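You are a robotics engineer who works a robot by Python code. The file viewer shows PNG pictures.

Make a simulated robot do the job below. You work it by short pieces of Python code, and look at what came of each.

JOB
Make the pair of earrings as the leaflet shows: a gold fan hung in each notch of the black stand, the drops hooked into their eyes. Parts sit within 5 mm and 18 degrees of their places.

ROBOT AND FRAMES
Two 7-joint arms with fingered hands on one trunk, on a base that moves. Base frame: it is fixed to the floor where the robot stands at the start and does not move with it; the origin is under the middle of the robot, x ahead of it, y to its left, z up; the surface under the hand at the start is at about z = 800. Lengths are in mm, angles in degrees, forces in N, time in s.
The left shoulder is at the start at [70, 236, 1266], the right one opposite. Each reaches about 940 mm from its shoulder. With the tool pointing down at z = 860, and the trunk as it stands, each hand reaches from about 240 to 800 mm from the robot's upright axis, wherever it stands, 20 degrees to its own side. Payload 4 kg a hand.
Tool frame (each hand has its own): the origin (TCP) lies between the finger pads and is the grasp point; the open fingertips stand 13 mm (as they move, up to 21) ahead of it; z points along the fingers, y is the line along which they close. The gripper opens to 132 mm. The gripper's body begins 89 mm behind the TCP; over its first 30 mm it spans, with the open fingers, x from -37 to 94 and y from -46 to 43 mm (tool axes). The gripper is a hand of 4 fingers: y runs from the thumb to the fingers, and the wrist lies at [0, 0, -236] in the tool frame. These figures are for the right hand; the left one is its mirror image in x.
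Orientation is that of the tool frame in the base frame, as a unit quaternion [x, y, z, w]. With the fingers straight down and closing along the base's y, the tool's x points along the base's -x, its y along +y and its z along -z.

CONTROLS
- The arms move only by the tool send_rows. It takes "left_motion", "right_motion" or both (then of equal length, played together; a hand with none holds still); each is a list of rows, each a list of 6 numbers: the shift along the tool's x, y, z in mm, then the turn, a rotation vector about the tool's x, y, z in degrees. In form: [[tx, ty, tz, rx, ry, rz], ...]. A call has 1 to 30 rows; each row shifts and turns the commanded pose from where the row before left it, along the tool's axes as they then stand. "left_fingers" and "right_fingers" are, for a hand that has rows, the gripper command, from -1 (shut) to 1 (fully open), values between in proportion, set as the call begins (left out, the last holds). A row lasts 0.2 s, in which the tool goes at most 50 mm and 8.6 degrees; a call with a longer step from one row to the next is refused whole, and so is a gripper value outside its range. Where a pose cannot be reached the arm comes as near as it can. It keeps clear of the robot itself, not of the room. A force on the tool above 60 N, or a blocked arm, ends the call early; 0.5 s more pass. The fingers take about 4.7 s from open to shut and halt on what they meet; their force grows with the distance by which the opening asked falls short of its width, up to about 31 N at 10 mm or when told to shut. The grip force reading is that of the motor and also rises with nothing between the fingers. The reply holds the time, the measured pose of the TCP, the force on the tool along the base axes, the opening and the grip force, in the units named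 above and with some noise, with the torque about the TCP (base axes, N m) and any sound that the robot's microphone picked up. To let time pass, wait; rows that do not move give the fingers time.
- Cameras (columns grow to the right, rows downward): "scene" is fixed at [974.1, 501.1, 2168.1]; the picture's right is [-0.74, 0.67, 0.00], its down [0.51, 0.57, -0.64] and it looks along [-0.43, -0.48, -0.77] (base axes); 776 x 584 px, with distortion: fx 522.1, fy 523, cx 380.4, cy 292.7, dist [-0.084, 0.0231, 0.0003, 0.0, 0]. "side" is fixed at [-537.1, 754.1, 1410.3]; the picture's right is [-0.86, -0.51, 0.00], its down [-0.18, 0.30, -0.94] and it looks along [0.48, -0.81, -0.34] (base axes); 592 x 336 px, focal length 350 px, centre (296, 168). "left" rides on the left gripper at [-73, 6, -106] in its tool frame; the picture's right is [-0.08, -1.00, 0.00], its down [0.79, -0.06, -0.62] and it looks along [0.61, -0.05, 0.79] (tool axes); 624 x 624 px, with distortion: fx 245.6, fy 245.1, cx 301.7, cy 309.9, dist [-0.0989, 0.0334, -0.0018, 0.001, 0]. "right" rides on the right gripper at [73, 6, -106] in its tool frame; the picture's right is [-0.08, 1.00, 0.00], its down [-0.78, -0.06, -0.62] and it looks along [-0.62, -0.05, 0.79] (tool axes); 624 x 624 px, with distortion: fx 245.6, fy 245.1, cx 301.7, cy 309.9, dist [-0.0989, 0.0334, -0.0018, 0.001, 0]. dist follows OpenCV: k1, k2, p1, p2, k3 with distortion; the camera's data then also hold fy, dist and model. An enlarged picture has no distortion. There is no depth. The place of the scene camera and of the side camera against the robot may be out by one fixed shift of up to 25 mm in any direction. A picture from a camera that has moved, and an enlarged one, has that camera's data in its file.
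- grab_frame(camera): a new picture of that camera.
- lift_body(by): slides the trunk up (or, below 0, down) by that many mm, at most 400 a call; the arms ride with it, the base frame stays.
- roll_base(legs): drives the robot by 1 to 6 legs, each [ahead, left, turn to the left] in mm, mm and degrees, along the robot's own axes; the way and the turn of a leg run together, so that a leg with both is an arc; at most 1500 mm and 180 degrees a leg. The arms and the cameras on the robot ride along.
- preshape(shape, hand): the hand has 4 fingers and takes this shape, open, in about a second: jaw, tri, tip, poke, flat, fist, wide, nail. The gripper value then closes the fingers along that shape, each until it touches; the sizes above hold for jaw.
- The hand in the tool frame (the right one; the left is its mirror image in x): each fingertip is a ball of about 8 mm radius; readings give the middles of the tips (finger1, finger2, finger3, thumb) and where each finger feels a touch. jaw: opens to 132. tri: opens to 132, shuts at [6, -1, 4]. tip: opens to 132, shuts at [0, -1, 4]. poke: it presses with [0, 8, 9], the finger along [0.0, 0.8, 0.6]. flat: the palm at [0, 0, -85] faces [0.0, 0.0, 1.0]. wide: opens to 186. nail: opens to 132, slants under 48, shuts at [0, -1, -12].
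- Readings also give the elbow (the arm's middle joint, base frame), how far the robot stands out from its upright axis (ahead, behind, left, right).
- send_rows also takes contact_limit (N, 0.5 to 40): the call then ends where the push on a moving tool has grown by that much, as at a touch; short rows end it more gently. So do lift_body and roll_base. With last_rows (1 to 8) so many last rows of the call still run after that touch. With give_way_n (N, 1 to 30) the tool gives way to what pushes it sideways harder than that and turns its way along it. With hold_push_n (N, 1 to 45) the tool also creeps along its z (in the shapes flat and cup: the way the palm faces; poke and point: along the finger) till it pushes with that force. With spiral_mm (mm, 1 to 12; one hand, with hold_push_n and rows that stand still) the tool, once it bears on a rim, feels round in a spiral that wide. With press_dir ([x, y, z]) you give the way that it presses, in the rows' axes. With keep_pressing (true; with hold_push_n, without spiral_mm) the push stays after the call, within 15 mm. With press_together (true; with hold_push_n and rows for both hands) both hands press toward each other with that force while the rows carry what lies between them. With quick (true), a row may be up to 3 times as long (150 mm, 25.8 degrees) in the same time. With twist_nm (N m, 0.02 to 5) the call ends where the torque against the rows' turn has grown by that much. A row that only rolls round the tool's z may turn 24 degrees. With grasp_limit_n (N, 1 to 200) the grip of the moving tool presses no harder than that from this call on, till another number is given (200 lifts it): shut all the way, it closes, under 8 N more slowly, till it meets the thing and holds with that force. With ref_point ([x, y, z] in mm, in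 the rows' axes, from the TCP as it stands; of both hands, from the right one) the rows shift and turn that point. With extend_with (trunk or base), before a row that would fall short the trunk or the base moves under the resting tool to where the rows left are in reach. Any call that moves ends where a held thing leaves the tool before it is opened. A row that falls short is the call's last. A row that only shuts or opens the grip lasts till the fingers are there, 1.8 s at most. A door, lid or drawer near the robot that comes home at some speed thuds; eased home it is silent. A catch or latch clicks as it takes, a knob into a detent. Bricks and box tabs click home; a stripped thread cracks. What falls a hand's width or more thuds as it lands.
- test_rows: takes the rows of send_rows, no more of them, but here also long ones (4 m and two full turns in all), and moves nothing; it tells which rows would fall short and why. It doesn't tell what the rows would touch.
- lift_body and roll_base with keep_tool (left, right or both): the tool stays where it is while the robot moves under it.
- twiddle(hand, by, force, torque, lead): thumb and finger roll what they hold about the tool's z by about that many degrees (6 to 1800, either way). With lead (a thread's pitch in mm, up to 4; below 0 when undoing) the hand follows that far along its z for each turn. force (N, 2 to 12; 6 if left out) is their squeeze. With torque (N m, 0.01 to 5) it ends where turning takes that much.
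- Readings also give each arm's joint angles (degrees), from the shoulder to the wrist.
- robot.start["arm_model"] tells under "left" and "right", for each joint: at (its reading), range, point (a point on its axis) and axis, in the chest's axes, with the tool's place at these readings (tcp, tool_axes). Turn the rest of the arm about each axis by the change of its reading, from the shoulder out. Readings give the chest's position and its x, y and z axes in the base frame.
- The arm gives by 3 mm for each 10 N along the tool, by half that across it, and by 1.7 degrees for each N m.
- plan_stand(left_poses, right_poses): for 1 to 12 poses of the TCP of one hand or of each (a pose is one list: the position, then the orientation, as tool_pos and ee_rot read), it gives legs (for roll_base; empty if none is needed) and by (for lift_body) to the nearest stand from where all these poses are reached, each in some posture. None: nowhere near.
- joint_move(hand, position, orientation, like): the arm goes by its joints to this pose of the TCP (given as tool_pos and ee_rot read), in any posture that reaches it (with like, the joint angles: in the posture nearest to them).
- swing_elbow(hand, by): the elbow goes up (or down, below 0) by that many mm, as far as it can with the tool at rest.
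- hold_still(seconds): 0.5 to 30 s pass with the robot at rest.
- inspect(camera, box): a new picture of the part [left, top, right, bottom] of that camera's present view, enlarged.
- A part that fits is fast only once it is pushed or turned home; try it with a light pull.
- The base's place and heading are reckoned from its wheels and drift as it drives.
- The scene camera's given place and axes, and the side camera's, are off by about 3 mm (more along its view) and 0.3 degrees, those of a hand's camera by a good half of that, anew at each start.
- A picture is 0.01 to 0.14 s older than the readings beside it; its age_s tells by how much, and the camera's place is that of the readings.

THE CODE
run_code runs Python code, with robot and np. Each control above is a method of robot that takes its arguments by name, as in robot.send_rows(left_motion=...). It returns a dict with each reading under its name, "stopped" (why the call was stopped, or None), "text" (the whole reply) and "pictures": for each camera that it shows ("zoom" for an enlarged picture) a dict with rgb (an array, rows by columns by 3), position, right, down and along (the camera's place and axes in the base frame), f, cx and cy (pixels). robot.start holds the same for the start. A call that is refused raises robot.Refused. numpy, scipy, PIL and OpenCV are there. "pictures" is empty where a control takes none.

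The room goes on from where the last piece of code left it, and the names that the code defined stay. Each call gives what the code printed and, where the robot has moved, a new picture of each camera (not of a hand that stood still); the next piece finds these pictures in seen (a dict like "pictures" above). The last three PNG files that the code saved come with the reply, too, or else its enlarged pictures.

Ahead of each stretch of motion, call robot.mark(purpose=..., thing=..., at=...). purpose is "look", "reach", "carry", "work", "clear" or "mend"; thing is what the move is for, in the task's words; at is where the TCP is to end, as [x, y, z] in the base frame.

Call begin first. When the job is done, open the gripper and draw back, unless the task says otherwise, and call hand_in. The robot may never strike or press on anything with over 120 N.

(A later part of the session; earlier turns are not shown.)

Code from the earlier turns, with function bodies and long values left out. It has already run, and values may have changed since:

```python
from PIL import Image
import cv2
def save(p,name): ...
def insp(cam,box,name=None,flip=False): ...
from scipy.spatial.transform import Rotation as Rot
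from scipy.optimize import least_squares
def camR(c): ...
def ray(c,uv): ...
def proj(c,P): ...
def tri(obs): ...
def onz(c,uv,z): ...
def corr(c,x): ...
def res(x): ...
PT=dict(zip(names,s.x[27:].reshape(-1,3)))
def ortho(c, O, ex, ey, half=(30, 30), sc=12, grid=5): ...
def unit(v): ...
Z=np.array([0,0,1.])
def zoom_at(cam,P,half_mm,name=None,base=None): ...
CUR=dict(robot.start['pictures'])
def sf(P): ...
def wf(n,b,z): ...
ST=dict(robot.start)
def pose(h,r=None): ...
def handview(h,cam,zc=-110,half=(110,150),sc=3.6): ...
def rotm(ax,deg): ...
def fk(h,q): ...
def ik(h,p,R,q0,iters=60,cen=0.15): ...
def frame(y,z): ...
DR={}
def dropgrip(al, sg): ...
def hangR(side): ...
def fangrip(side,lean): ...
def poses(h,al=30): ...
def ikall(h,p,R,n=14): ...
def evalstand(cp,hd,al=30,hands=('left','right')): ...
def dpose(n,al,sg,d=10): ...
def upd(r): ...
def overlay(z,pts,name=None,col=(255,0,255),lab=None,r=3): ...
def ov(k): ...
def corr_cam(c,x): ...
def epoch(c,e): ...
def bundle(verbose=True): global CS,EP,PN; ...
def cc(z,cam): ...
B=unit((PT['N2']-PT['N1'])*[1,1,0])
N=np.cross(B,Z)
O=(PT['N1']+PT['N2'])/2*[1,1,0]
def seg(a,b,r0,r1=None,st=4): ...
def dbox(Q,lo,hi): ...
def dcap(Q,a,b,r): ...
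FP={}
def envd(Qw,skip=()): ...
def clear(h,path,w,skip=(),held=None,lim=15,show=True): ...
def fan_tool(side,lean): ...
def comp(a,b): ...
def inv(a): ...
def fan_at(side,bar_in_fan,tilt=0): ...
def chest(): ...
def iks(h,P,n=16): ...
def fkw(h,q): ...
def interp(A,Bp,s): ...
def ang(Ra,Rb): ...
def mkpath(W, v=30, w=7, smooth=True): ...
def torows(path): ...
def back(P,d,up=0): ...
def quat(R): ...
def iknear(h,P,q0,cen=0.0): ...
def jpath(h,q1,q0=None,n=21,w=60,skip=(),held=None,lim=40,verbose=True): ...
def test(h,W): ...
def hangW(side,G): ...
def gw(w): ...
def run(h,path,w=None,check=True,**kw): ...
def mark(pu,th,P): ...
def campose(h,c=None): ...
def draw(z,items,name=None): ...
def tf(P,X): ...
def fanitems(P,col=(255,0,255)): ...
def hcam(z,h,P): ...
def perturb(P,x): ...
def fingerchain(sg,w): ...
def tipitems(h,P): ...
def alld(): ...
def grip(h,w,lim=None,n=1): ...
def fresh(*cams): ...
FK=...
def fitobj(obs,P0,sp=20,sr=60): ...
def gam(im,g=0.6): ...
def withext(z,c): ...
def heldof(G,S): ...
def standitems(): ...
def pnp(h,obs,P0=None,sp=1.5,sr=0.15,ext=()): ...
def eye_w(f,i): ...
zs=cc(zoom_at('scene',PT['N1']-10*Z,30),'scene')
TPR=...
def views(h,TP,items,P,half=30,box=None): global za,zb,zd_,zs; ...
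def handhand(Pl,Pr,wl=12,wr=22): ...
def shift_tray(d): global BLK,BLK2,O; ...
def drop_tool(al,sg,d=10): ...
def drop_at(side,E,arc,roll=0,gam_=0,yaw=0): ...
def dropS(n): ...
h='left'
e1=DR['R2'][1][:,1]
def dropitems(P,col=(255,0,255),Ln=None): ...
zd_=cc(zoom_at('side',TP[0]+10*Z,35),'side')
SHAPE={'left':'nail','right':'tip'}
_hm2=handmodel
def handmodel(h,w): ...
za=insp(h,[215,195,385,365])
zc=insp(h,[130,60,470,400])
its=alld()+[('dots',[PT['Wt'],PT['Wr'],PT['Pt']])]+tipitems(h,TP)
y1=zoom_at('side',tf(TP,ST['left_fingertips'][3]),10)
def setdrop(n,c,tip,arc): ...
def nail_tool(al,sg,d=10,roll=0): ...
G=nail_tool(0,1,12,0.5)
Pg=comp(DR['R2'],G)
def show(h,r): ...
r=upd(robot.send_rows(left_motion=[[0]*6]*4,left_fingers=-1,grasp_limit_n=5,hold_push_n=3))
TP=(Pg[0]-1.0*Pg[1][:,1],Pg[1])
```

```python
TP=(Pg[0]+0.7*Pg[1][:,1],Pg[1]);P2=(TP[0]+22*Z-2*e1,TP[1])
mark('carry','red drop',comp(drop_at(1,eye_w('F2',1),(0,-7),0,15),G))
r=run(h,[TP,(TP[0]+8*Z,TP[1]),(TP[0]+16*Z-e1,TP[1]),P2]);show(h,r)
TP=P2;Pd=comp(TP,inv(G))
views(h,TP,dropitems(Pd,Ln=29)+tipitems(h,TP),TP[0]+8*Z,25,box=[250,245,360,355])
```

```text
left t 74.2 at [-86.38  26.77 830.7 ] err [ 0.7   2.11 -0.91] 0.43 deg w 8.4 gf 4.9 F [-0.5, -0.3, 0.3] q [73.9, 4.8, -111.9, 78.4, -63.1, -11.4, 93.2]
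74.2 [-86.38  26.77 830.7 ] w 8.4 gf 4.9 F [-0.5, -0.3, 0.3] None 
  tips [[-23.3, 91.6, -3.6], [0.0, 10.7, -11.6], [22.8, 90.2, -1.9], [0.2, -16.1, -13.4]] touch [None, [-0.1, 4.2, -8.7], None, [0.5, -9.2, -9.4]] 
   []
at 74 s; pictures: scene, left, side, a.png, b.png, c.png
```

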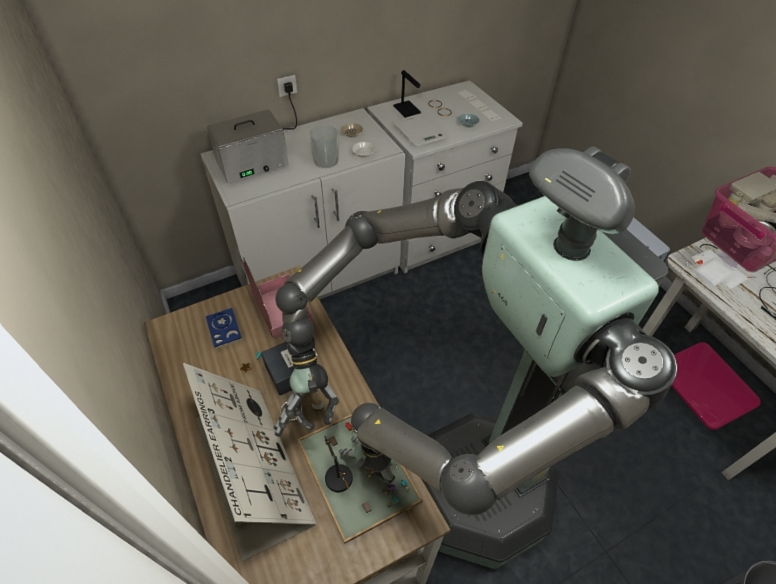

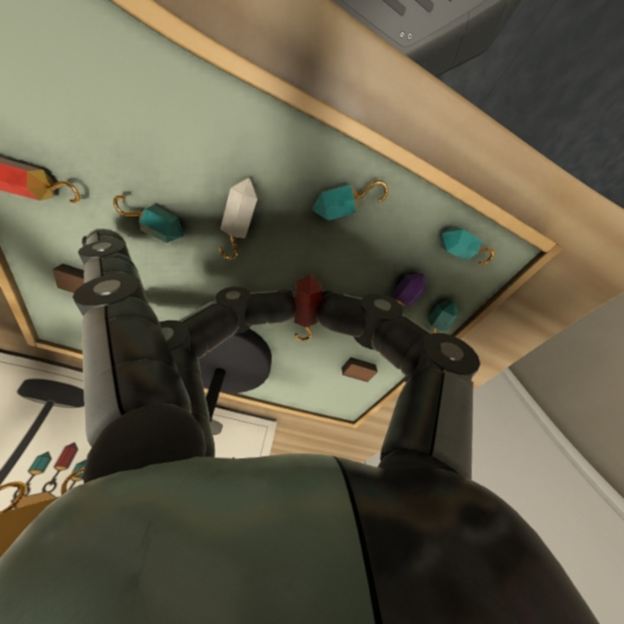

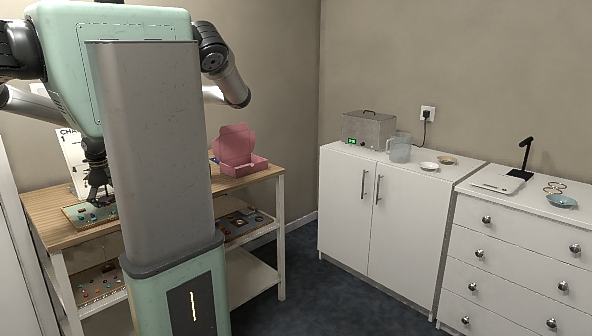

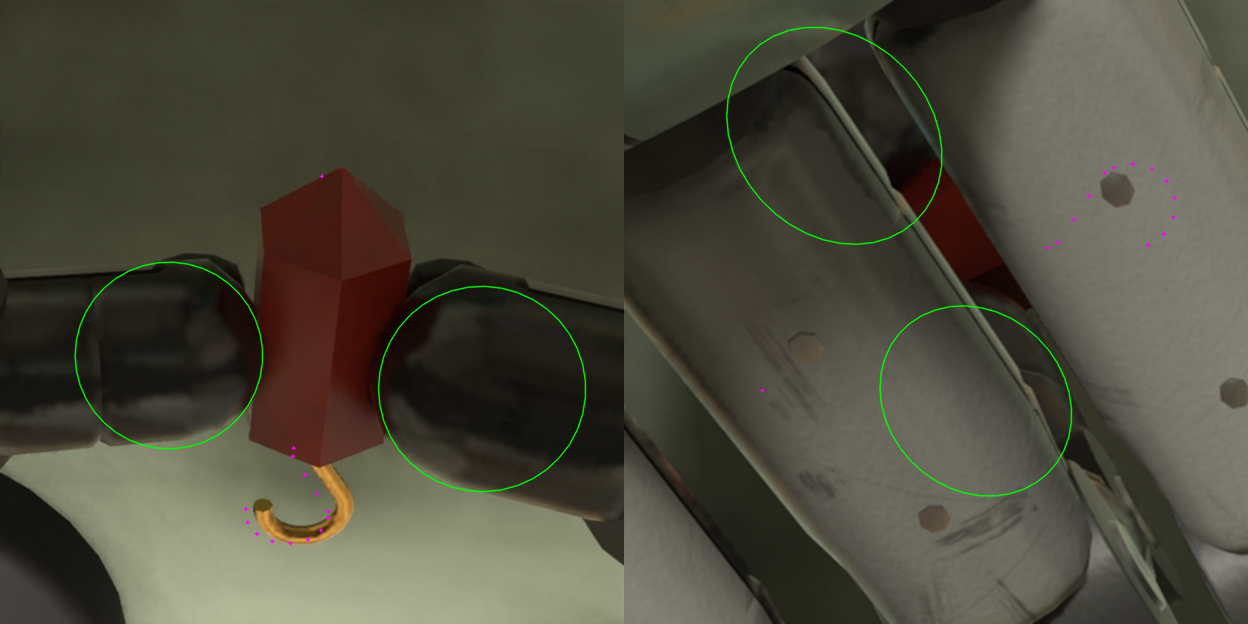

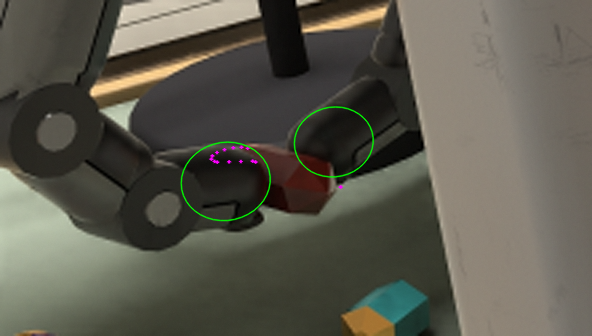

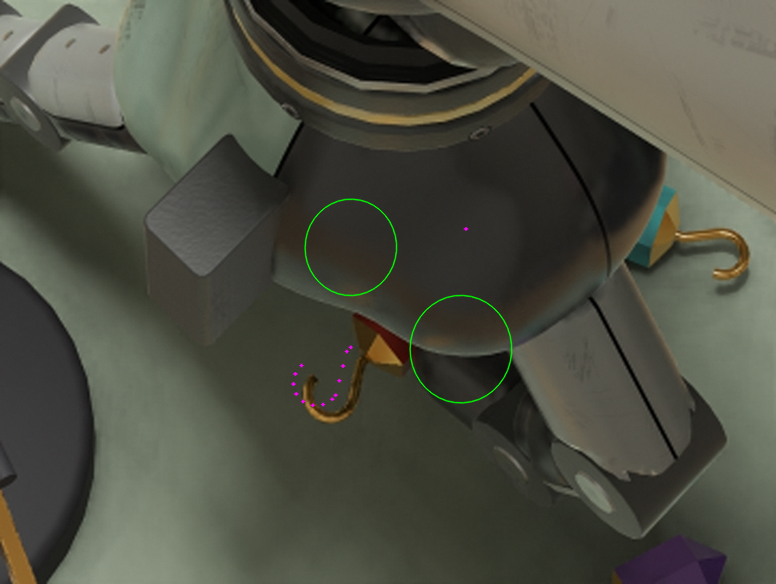

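```python
I3=(np.zeros(3),np.eye(3))
def DK(n,R_=7.1,y1=-23.1,y2=-3.1,ht=8.4):
    Ln=29 if n[0]=='R' else 21.5;y1=y1+29-Ln;c=R_*.866;s=R_/2
    return {'tip':[0,-Ln,0],'lt':[0,y1,R_],'l+':[c,y1,s],'l-':[-c,y1,s],'l+b':[c,y1,-s],'l-b':[-c,y1,-s],'ut':[0,y2,R_],'u+':[c,y2,s],'u-':[-c,y2,s],'u+b':[c,y2,-s],'u-b':[-c,y2,-s],'ub':[0,y2,-R_],'ht':[4,ht,0],'root':[0,0,0],'arc':[0,8.7,0]}
def fitdrop(n,c,picks,P0,sp=2.5,sr=8):
    K=DK(n)
    def f(x):
        P=perturb(P0,x);return np.concatenate([x[:3]/sp,x[3:]/sr]+[(proj(c,tf(P,K[k]))[0]-uv)/2 for k,uv in picks.items()])
    s=least_squares(f,np.zeros(6),loss='soft_l1');print('drop',s.x,'res',(s.fun[6:]*2).round(0),'sd',np.sqrt(np.diag(np.linalg.inv(s.jac.T@s.jac))))
    return perturb(P0,s.x)
picks={'tip':(342,168),'lt':(341,280),'l+':(264,254),'l-':(411,260),'l+b':(261,209),'l-b':(402,213),'ut':(321,467),'u+':(249,440),'u-':(383,443),'ht':(262,505)}
ct=hcam(za,h,I3)
def f(x):
    P=perturb(inv(G),x);K=DK('R2',*(x[6:]+[7.1,-23.1,-3.1,8.4]));return np.concatenate([x[:3]/1.5,x[3:6]/4,x[6:]/.5]+[(proj(ct,tf(P,K[k]))[0]-uv)/1.5 for k,uv in picks.items()])
s=least_squares(f,np.zeros(10));print(s.x,s.fun[10:].round(1))
DT=fitdrop('R2',ct,picks,inv(G));GD=inv(DT)
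draw(ct,dropitems(DT,Ln=29),'a.png')
TP=(TP[0]+1.2*B+0.4*N-1*Z,TP[1])
E=eye_w('F2',1);g_=16
HWd=[comp(drop_at(1,E,a,ro,g_),GD) for a,ro in(((-8,-3),25),((-2,-3),25),((0,-3.5),10),((0,-7),0))]
held=heldof(GD,dropS('R2'))
Pa=(HWd[0][0]+45*B+8*Z+4*N,HWd[0][1])
W=[TP,(wf(-95,60,880),interp(TP,Pa,0.15)[1]),(wf(-55,100,900),interp(TP,Pa,0.7)[1]),Pa]+HWd
print(test(h,W))
for i in range(len(W)-1): clear(h,mkpath(W[i:i+2],6,3),9,skip=('R2',),held=held,lim=22)
```

```text
[-0.6  -1.63  0.32 -3.47  0.16 -0.02 -0.16  0.25  0.04 -0.15] [ 0.   0.1  0.4  0.5 -0.1 -0.1  0.3 -0.7 -0.2 -0.3 -0.3  0.5 -1.1  0.2  0.4 -0.2  0.  -0.2  0.4  0.2]
drop [ 0.51 -1.71  1.63 -3.56  0.45  0.09] res [-0.  3.  1.  0. -1. -1.  1. -1. -1. -1.  0.  1. -2.  0. -0. -1.  0. -0.  1.  1.] sd [0.53 0.12 0.61 0.8  0.64 0.31]
every row is in reach
  clear: spare-T1 -3.6@0, spare-floor 7.8@0, spare-sbase 12.0@0, spare-table 18.1@0, held-floor 19.5@0, finger-W 20.1@0, nail-floor 21.2@0
  clear: 
  clear: held-F2 20.0@10, nail-F2 21.9@12
  clear: held-F2 2.9@8, finger-F2 9.2@9, nail-F2 10.4@8, thumb-F2 14.8@9
  clear: held-F2 1.8@1, finger-F2 9.2@0, nail-F2 10.8@0, thumb-F2 13.2@1
  clear: held-F2 1.5@6, thumb-F2 13.2@0, nail-F2 14.0@0, finger-F2 14.2@0, cam-rim 17.7@6, cam-floor 21.8@6
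  clear: held-F2 -0.1@5, thumb-F2 13.6@0, cam-rim 13.8@5, nail-F2 14.6@0, cam-table 15.8@5, finger-F2 15.9@0, cam-floor 17.4@5
at 74 s; pictures: scene, side, a.png
```

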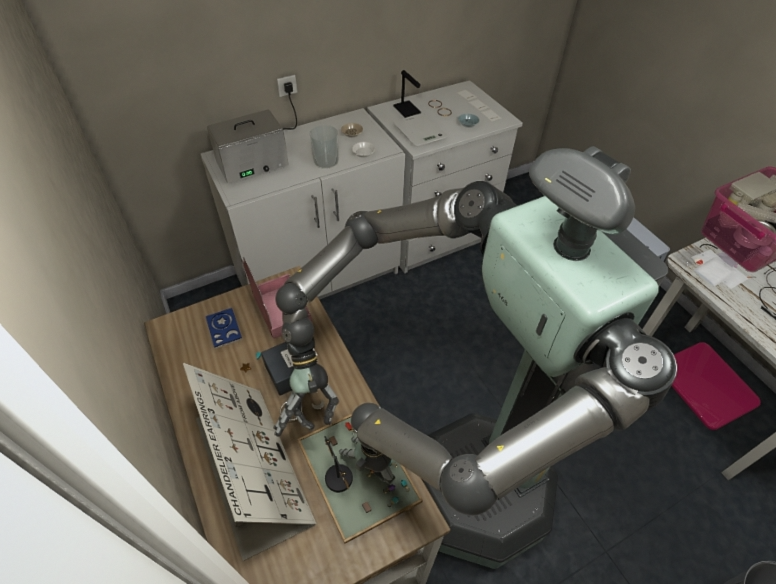

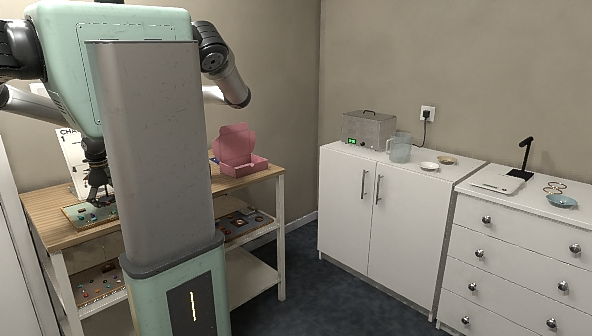

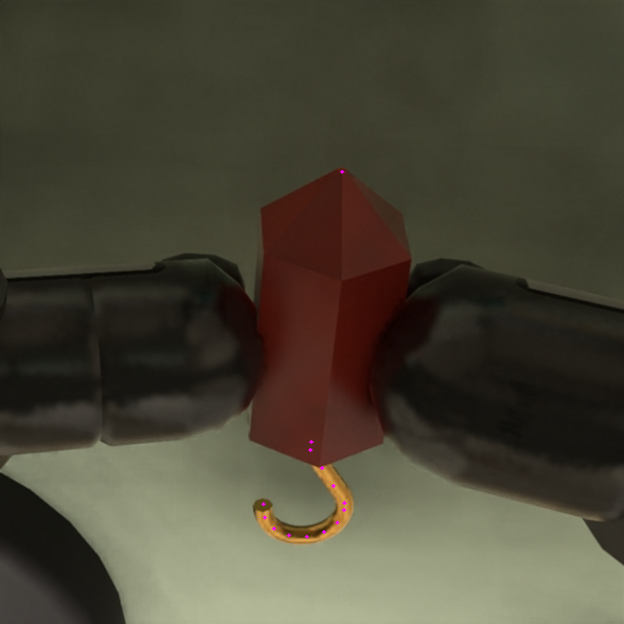

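```python
DK.__defaults__=(6.95,-22.85,-3.05,8.25)
DT=fitdrop('R2',ct,picks,inv(G));GD=inv(DT);held=heldof(GD,dropS('R2'))
P0_=comp(drop_at(1,E,(-10,-3),25,g_),GD)
Pa=(P0_[0]+45*B+8*Z+4*N,P0_[1])
W=[TP,(TP[0]+14*Z+4*B,TP[1]),(wf(-95,60,880),interp(TP,Pa,0.15)[1]),(wf(-55,100,900),interp(TP,Pa,0.7)[1]),Pa,P0_]
path=mkpath(W,[14,25,25,20,9],7.5);clear(h,path,9,skip=('R2',),held=held,lim=15)
r=run(h,path);show(h,r)
TP=P0_;Pd=comp(TP,DT)
views(h,TP,dropitems(Pd,(0,255,255),29)+fanitems(FP['F2']),E+5*Z,28,box=[245,265,375,395])
```

```text
drop [-0.54 -1.63  0.4  -3.48  0.21 -0.  ] res [ 0.  0.  1.  1. -0. -0.  1. -1. -0. -1. -0.  1. -2.  0.  1. -0.  0. -0.  1.  0.] sd [0.48 0.12 0.55 0.78 0.62 0.29]
  clear: spare-T1 -3.6@0, held-F2 4.9@21, finger-F2 6.6@22, spare-floor 7.8@0, nail-F2 8.4@21, spare-sbase 12.0@0, thumb-F2 14.9@22
left t 79.1 at [  0.34  45.85 884.3 ] err [0.78 3.51 0.35] 0.34 deg w 7.4 gf 5.5 F [-0.7, 0.8, 0.0] q [59.7, 29.3, -116.4, 63.1, 16.5, 43.4, -4.0]
79.1 [  0.34  45.85 884.3 ] w 7.4 gf 5.5 F [-0.7, 0.8, 0.0] None 
  tips [[-23.0, 90.6, -2.9], [-0.4, 9.5, -9.6], [22.8, 90.2, -1.9], [-0.5, -15.5, -13.3]] touch [None, [-0.1, 4.7, -8.4], None, [-0.8, -8.2, -8.9]] 
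   []
at 79 s; pictures: scene, left, side, a.png, b.png, c.png
```

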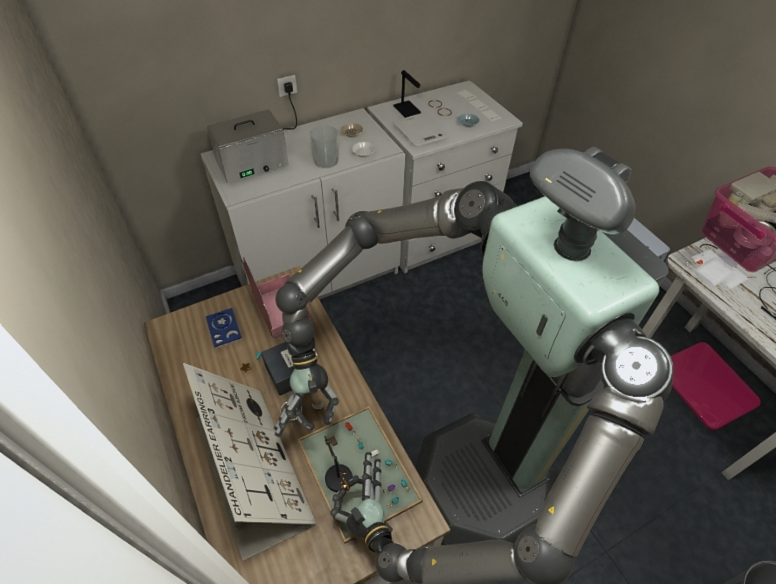

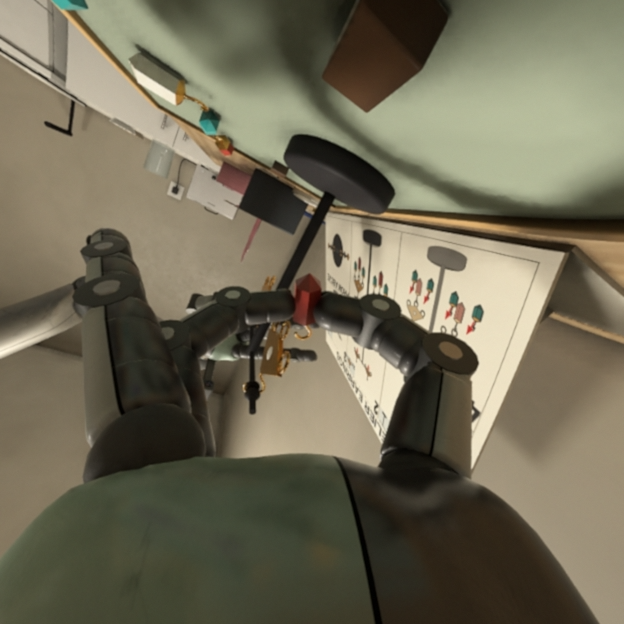

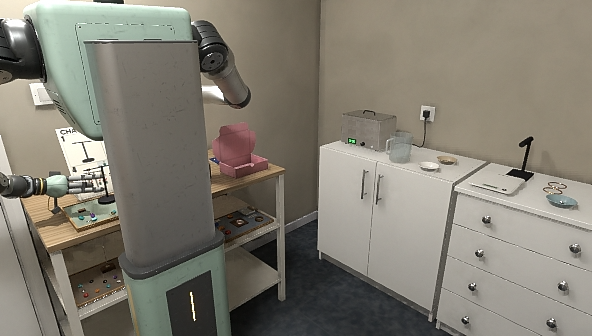

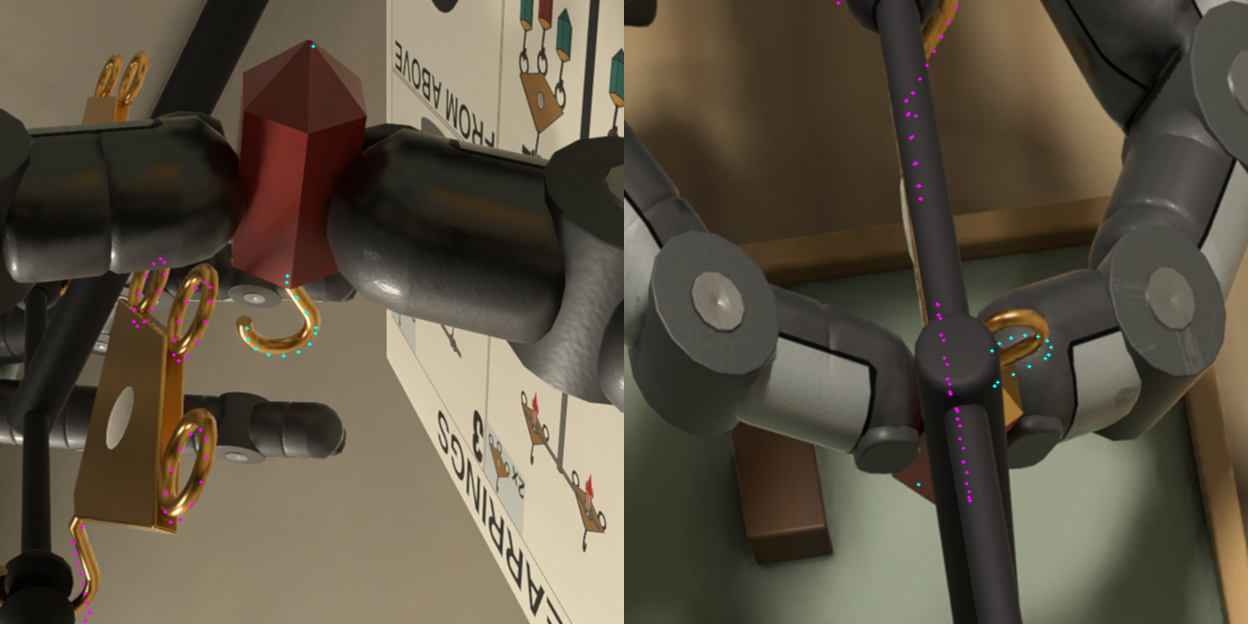

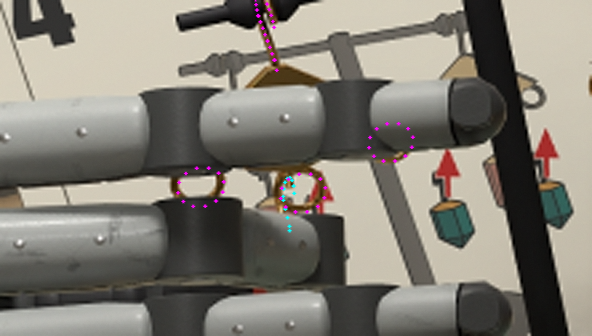

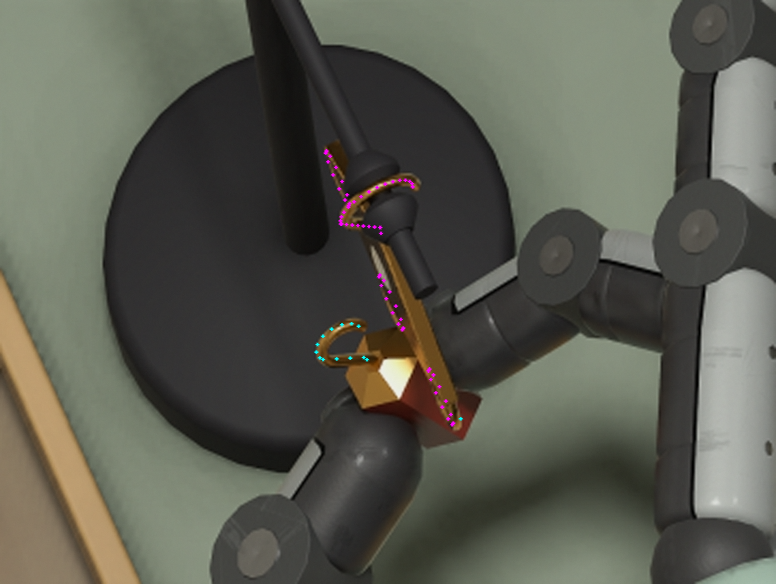

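```python
picks={'tip':(310,40),'lt':(308,133),'l+':(244,112),'l-':(367,116),'l+b':(243,73),'l-b':(361,77),'ut':(292,286),'ht':(244,321)}
DT=fitdrop('R2',hcam(za,h,I3),picks,DT,1.0,3);GD=inv(DT)
def joint(h,f,TP0,hobs,fobs=(),dobs=(),sobs=(),sp=1.2):
    F0=FP[f];hp=np.array([0,48.6,0]);piv=tf(F0,hp)
    def mk(x):
        R=Rot.from_rotvec(np.radians(x[9]*N+x[10]*B+x[11]*Z)).as_matrix()@F0[1];return perturb(TP0,x),(piv+x[6:9]-R@hp,R)
    def rs(c,X,uv,s):
        dep=(X-c['position'])@c['along'];return (proj(c,X)[0]-uv)/np.hypot(1.2,s*c['f']/dep)
    def fn(x):
        T,F=mk(x);out=[x[:3]/sp,x[3:6]/0.2,x[6:9]/0.5,x[9:]/[4,3,4]]
        out+=[rs(hcam(z,h,T),tf(F,FK[k]),uv,.15) for z,k,uv in hobs]+[rs(c,tf(F,FK[k]),uv,.25) for c,k,uv in fobs]+[rs(c,tf(T,X),uv,.25) for c,X,uv in dobs]+[rs(hcam(z,h,T),X,uv,.3) for z,X,uv in sobs]
        return np.concatenate(out)
    s=least_squares(fn,np.zeros(12),loss='soft_l1');print('tool',sf(O+s.x[:3]),'fan',sf(O+s.x[6:9]),s.x[9:],'res',s.fun[12:].round(1))
    return mk(s.x)
K=DK('R2')
TP,FP['F2']=joint(h,'F2',(TP[0],pose(h)[1]),[(za,'e0',(149,290)),(za,'e1',(192,312)),(za,'e2',(188,462)),(za,'p',(120,417)),(za,'root',(76,521))],
  [(zd_,'e1',(301,187)),(zd_,'e2',(197,183)),(zs,'m0',(333,147)),(zs,'m2',(456,413))],[(zs,tf(DT,K['ht']),(364,326))])
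E=eye_w('F2',1);print('arc rel eye',sf(tf(comp(TP,DT),K['arc']))-sf(E),'planned',sf(tf(drop_at(1,E,(-10,-3),25,g_),K['arc']))-sf(E),sf(E))
HWd=[comp(drop_at(1,E,a,ro,g_),GD) for a,ro in(((-7,-2.8),25),((-2,-3),25),((0,-3.7),10),((0,-4.5),0))]
r=run(h,mkpath([TP]+HWd,2.2,5));show(h,r)
TP=HWd[-1];Pd=comp(TP,DT)
views(h,TP,dropitems(Pd,(0,255,255),29)+fanitems(FP['F2']),E+5*Z,28,box=[245,265,375,395])
```

```text
drop [-0.21  0.21  1.04  0.54 -0.47 -0.18] res [-0. -1.  1.  1.  0. -1.  1. -0. -1. -0. -1.  1. -1.  3.  1. -1.] sd [0.54 0.17 0.71 0.98 0.72 0.41]
tool [-0.36  1.81  1.18] fan [-1.13  1.87  0.62] [-1.32 -0.87  0.19] res [-0.3 -1.5  0.4  0.2 -0.2 -0.1 -0.6  4.8  2.5 -0.1 -1.2  2.7 -0.2  3.  -1.2 -1.2 -0.6 -3.1 -0.4  0.2]
arc rel eye [ 9.75  0.91 -2.75] planned [10.    0.83 -2.88] [ -0.39  45.81 906.6 ]
left t 81.5 at [ -2.45  45.83 878.5 ] err [-0.09  0.7  -2.5 ] 0.32 deg w 6.4 gf 4.8 F [0.0, 0.3, -0.2] q [59.1, 27.2, -120.6, 59.1, 25.1, 45.3, -22.9]
81.5 [ -2.45  45.83 878.5 ] w 6.4 gf 4.8 F [0.0, 0.3, -0.2] None 
  tips [[-23.0, 90.6, -2.9], [0.2, 8.8, -11.3], [22.8, 90.2, -1.9], [-0.5, -15.5, -13.3]] touch [None, [0.9, 4.3, -4.6], None, [-0.2, -8.1, -5.2]] 
   []
at 81 s; pictures: scene, left, side, a.png, b.png, c.png
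```

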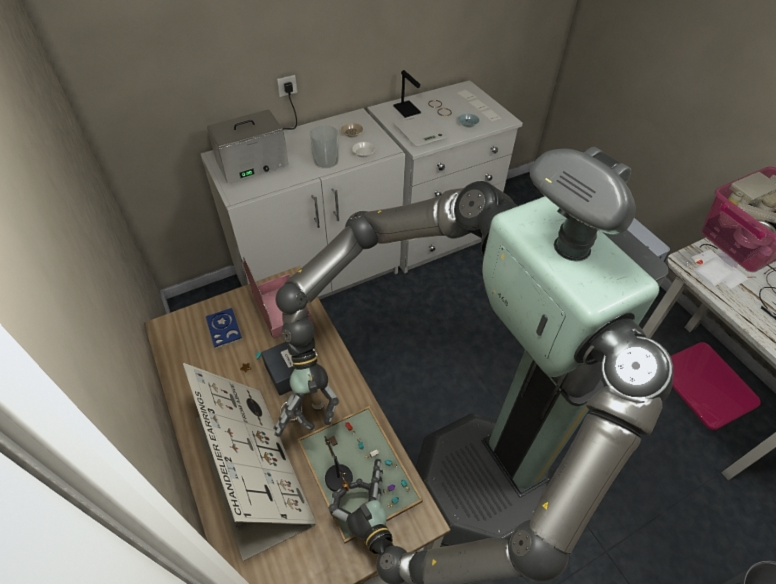

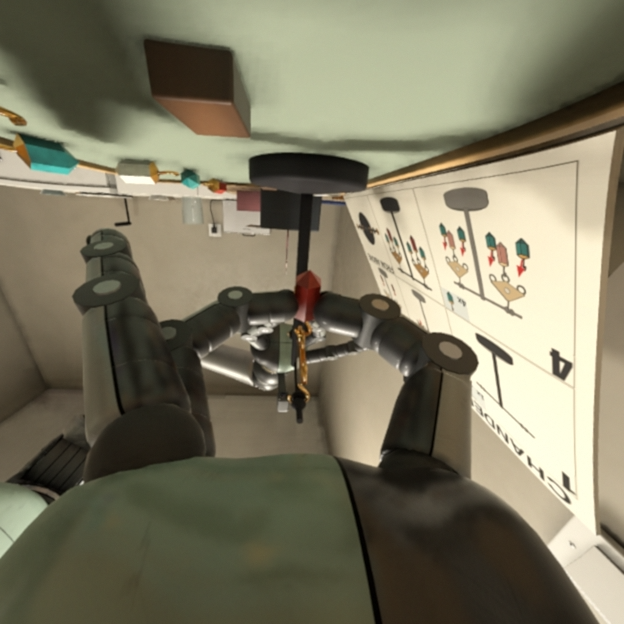

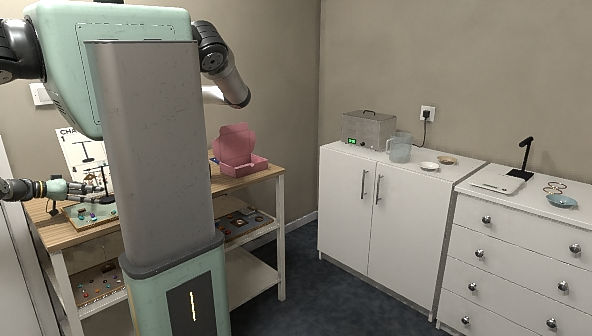

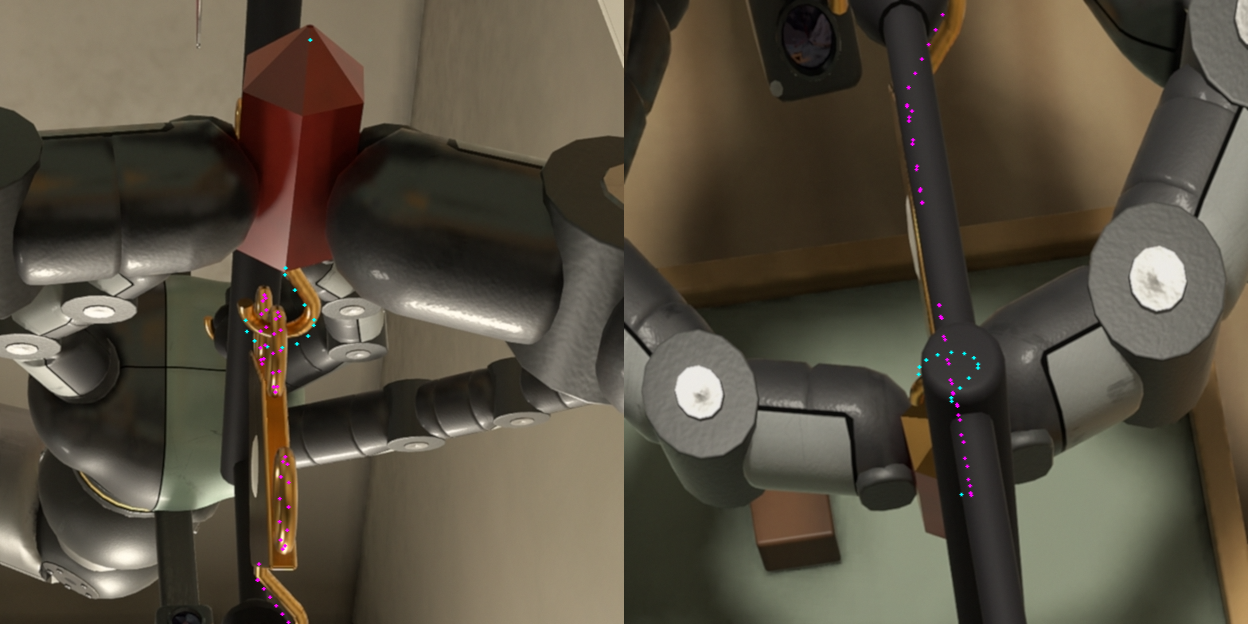

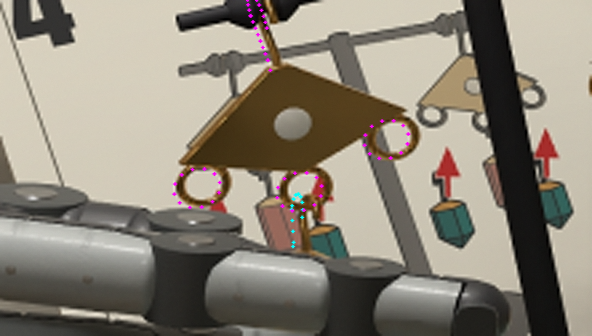

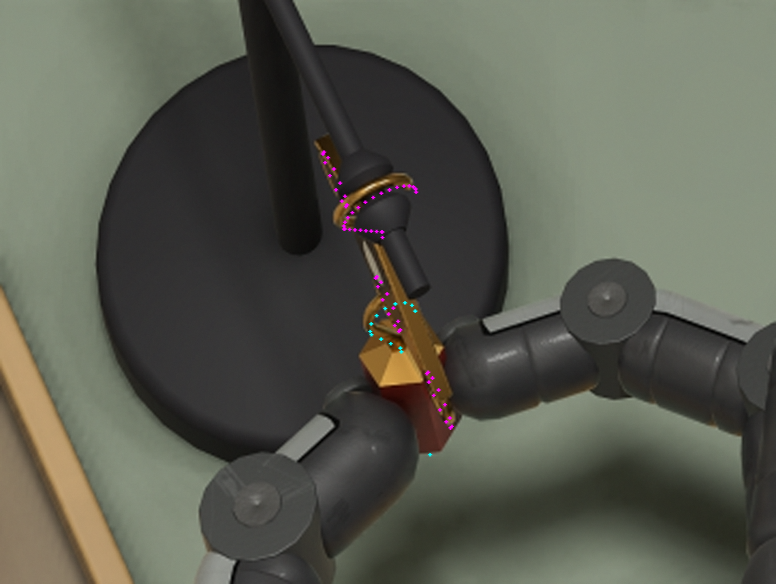

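```python
y1=insp('left',[283,312,323,352]);Image.fromarray(gam(y1['rgb'],0.8)).save('a.png')
y2=zoom_at('side',E,8);Image.fromarray(gam(cv2.resize(y2['rgb'][70:270,170:420],None,fx=3,fy=3,interpolation=cv2.INTER_CUBIC),0.8)).save('b.png')
picks={'tip':(310,25),'lt':(304,116),'l+':(243,92),'l-':(364,102),'l+b':(246,57),'l-b':(362,66),'ut':(288,269),'ht':(244,304)}
DT2=fitdrop('R2',hcam(za,h,I3),picks,(DT[0]+[0,0,2],DT[1]),1.0,3)
TP2=pnp(h,[(za,tf(FP['F2'],FK[k]),uv) for k,uv in {'e1':(278,350),'e2':(284,502),'root':(261,569)}.items()],TP)
print('arc rel eye',sf(tf(comp(TP2,DT2),K['arc']))-sf(E))
```

```text
drop [0.02 0.04 0.7  3.4  0.52 0.28] res [-0. -0.  0.  0.  0.  0.  1. -1. -0. -0. -1. -0. -1.  3.  1. -0.] sd [0.5  0.17 0.67 1.   0.71 0.4 ]
pnp left dNBZ [-0.1  -0.86  0.54] [ 0.03 -0.03 -0.02] res [-0.1  0.6  0.6  0.4 -0.5 -1.7] sd [0.27 1.23 0.83]
arc rel eye [-0.07 -2.16 -4.48]
at 81 s; pictures: a.png, b.png
```

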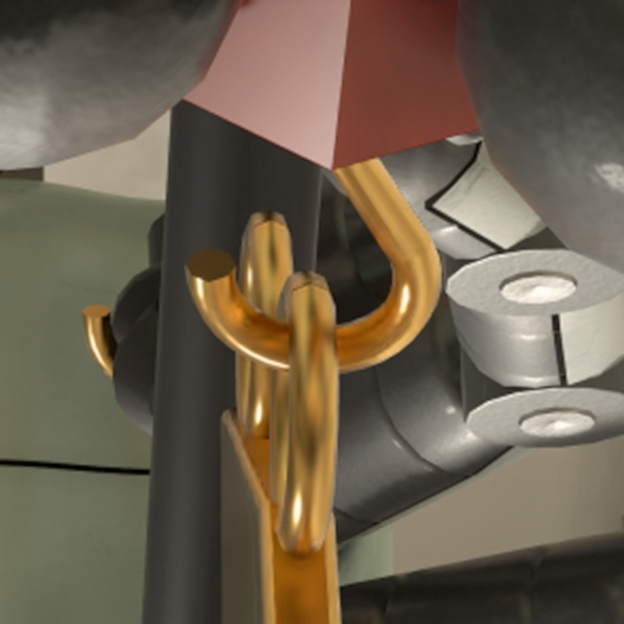

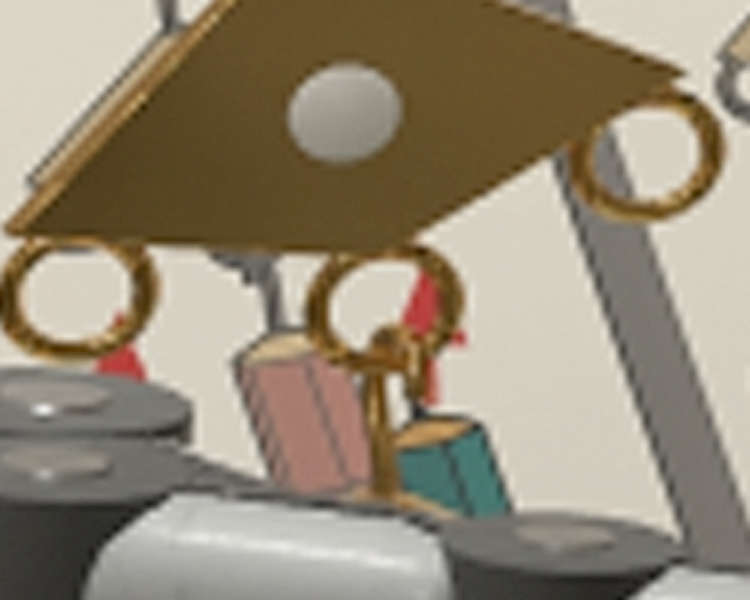

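```python
P5=(TP[0]-1.3*Z+0.5*B,TP[1])
P6=(P5[0]+60*B+22*Z,P5[1])
del DR['R2']
clear(h,mkpath([P5,P6],6),26,lim=15)
r=run(h,[TP,P5])
mark('clear','red drop',P6)
r=run(h,[P5]*5+mkpath([P5,P6],15),26);show(h,r)
TP=P6;TPL=P6
views(h,TP,fanitems(FP['F2']),E-5*Z,35,box=[225,205,385,365])
```

```text
clear: cam-rim 14.4@0
left t 81.9 at [ -2.74  45.75 878.7 ] err [-0.38  0.12 -1.  ] 0.36 deg w 6.4 gf 4.8 F [0.2, -0.2, 0.9] q [58.9, 27.1, -120.5, 58.8, 25.1, 45.5, -22.9]
left t 86.2 at [ -3.01 107.19 900.8 ] err [-0.65  1.56 -0.9 ] 0.40 deg w 26.1 gf 0.2 F [-0.3, -0.7, -0.5] q [62.6, 34.1, -124.0, 62.9, 28.6, 48.7, -20.6]
86.2 [ -3.01 107.19 900.8 ] w 26.1 gf 0.2 F [-0.3, -0.7, -0.5] None 
  tips [[-23.1, 103.1, -12.8], [0.0, 20.8, -10.0], [23.6, 102.4, -12.3], [0.9, -23.7, -12.8]] touch None 
   []
at 86 s; pictures: scene, left, side, a.png, b.png, c.png
```

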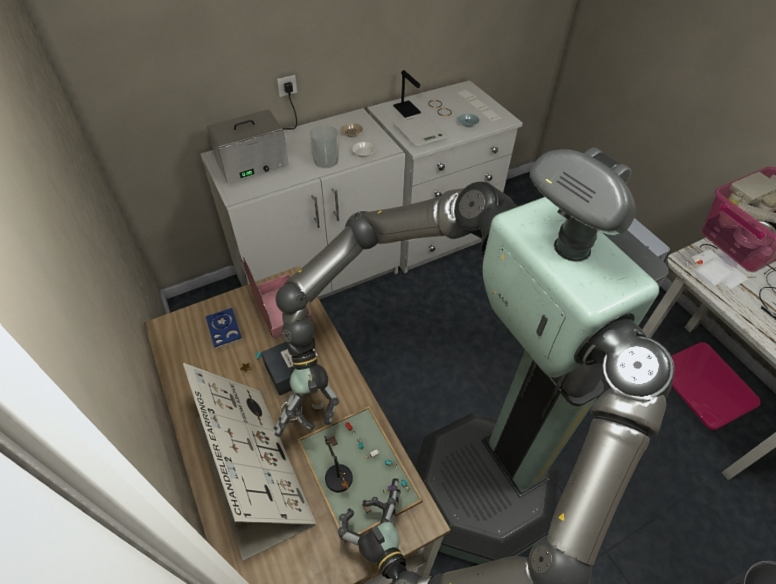

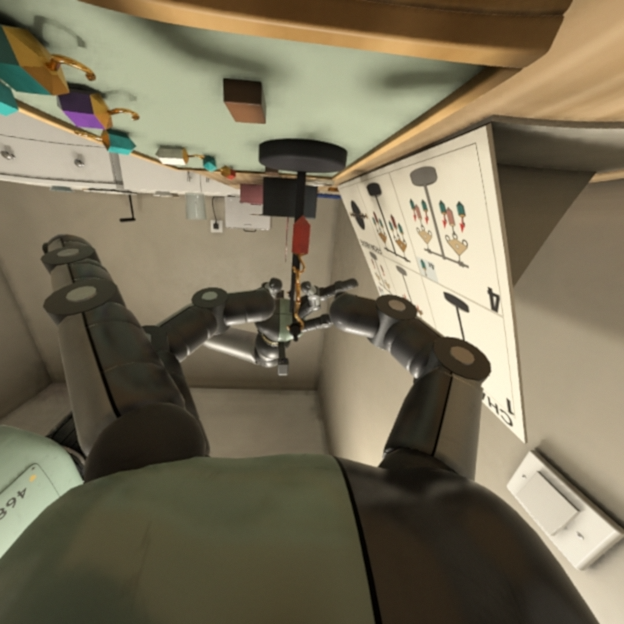

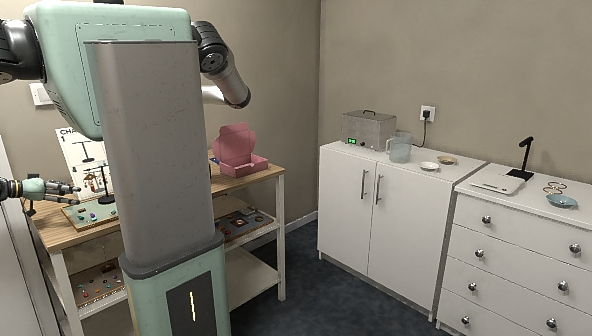

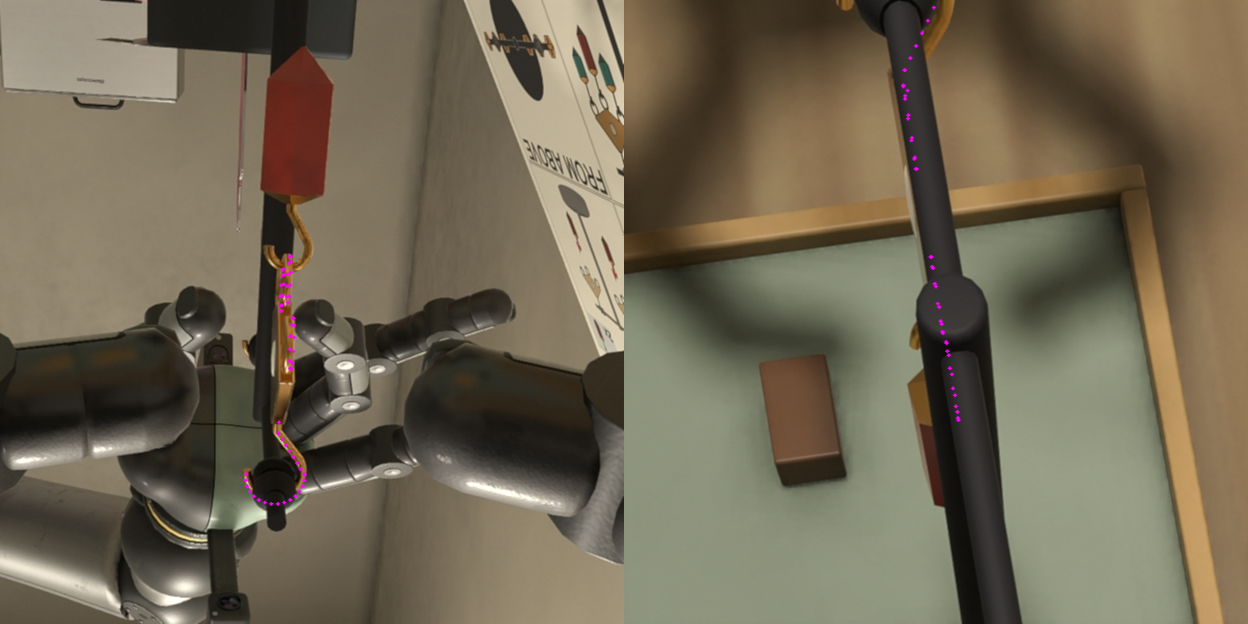

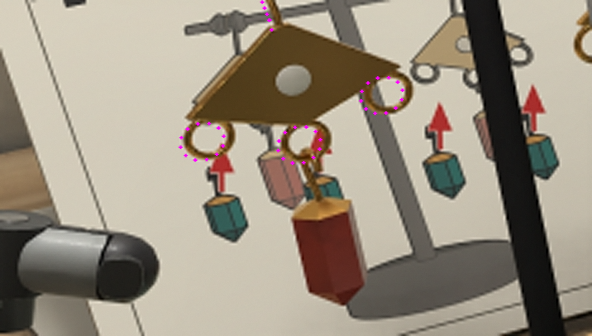

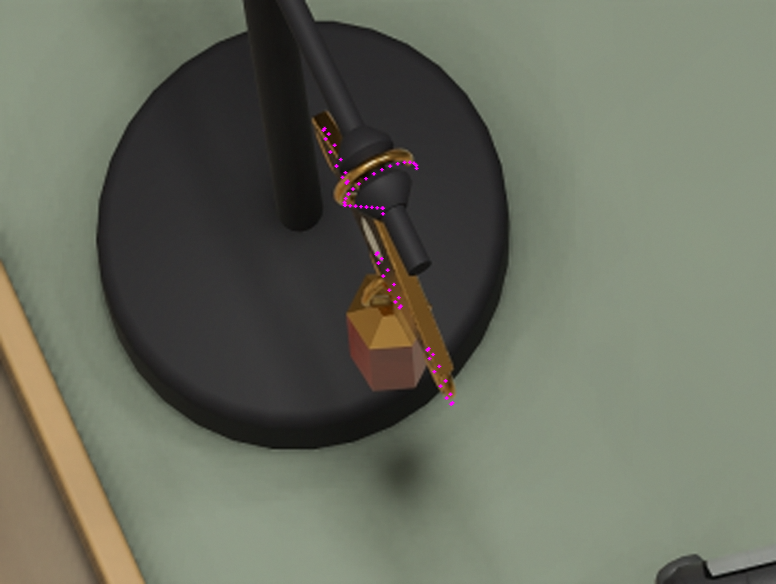

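```python
TPL=pnp('left',[(za,PT['E2'],(277,519)),(za,tf(FP['F2'],FK['root']),(279,425))],(TPL[0],pose('left')[1]));CUR.update(seen);LC=hcam(CUR['left'],'left',TPL)
FP['F2']=fan_at(1,[0,46.0,0],0);FP['F1']=fan_at(-1,[0,46.0,0],0)
DR['R2']=drop_at(1,eye_w('F2',1),(0,-7))
h='right';SHAPE[h]='nail'
G=nail_tool(0,1,13,0.5);Pg=comp(DR['R1'],G)
Pp=(Pg[0]+22*Z,Pg[1]);Pq=(Pg[0]+70*Z+8*N,interp(Pg,TPR,0.15)[1])
W=[TPR,Pq,Pp,Pg]
E=eye_w('F1',1)
for i in range(len(W)-1): clear(h,mkpath(W[i:i+2],6,3),(132,22,22)[i],lim=20)
for g_ in(14,17):
    P0_=comp(drop_at(-1,E,(-10,-3),25,g_),G);Pa=(P0_[0]-45*B+8*Z-4*N,P0_[1])
    HWd=[comp(drop_at(-1,E,a,ro,g_),G) for a,ro in(((-2,-3),25),((0,-3.5),10),((0,-7),0))]
    W2=[Pg,(Pg[0]+30*Z,Pg[1]),(wf(-60,-115,880),interp(Pg,Pa,0.35)[1]),Pa,P0_]+HWd
    print(g_,test(h,W+W2[1:]))
    for i in range(1,len(W2)-1): clear(h,mkpath(W2[i:i+2],6,3),9,skip=('R1',),held=heldof(G,dropS('R1')),lim=22)
    clear(h,mkpath([HWd[-1],(HWd[-1][0]-60*B+30*Z,HWd[-1][1])],6),26,skip=('R1',),lim=22)
```

```text
pnp left dNBZ [ 0.09  0.76 -0.21] [ 0.01  0.02 -0.02] res [ 2.1  2.3 -2.1 -2.6] sd [0.76 1.55 1.02]
  clear: spare-F1 10.0@20
  clear: spare-F1 7.9@3, nail-R1 13.1@10, finger-R1 15.4@10, thumb-R1 15.8@10
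  clear: nail-floor 0.2@5, finger-floor 1.1@5, finger-blocks 1.2@5, thumb-floor 1.2@5, spare-floor 2.4@5, finger-R1 4.0@5, thumb-R1 4.0@5, nail-R1 6.2@3, nail-table 10.5@5, finger-table 11.4@5, thumb-table 11.5@5, spare-rim 11.9@5, thumb-rim 12.4@5, spare-table 12.7@5, nail-rim 17.7@4
14 every row is in reach
  clear: spare-F1 6.3@11, spare-blocks 10.8@0, spare-floor 16.8@0, spare-rim 17.2@0
  clear: spare-F1 6.2@1, nail-F1 21.2@18, held-F1 21.4@18, finger-F1 21.7@18
  clear: held-F1 4.9@8, finger-F1 7.5@9, nail-F1 9.9@8, thumb-F1 17.2@9
  clear: held-F1 1.8@2, finger-F1 7.5@0, nail-F1 10.6@0, thumb-F1 14.4@2
  clear: held-F1 1.5@7, finger-F1 13.5@0, thumb-F1 14.4@0, nail-F1 15.1@0
  clear: held-F1 -0.1@5, thumb-F1 14.7@0, finger-F1 15.2@0, nail-F1 16.0@0
  clear: spare-leaflet 9.7@0, nail-F1 19.6@6, thumb-F1 20.7@5, finger-F1 20.8@5
17 every row is in reach
  clear: spare-F1 6.0@10, spare-blocks 10.8@0, spare-floor 16.8@0, spare-rim 17.2@0
  clear: spare-F1 5.8@1, held-F1 21.5@18, nail-F1 21.9@18
  clear: held-F1 4.9@8, finger-F1 7.6@9, nail-F1 10.1@8, thumb-F1 17.2@9
  clear: held-F1 1.8@2, finger-F1 7.6@0, nail-F1 10.6@0, thumb-F1 14.5@2
  clear: held-F1 1.5@6, finger-F1 13.5@0, thumb-F1 14.5@0, nail-F1 15.1@0
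  clear: held-F1 -0.1@5, thumb-F1 14.7@0, finger-F1 15.2@0, nail-F1 16.0@0
  clear: spare-leaflet 10.1@0, nail-F1 19.9@6, thumb-F1 20.8@5, finger-F1 21.0@5
at 86 s; pictures: scene, side
```

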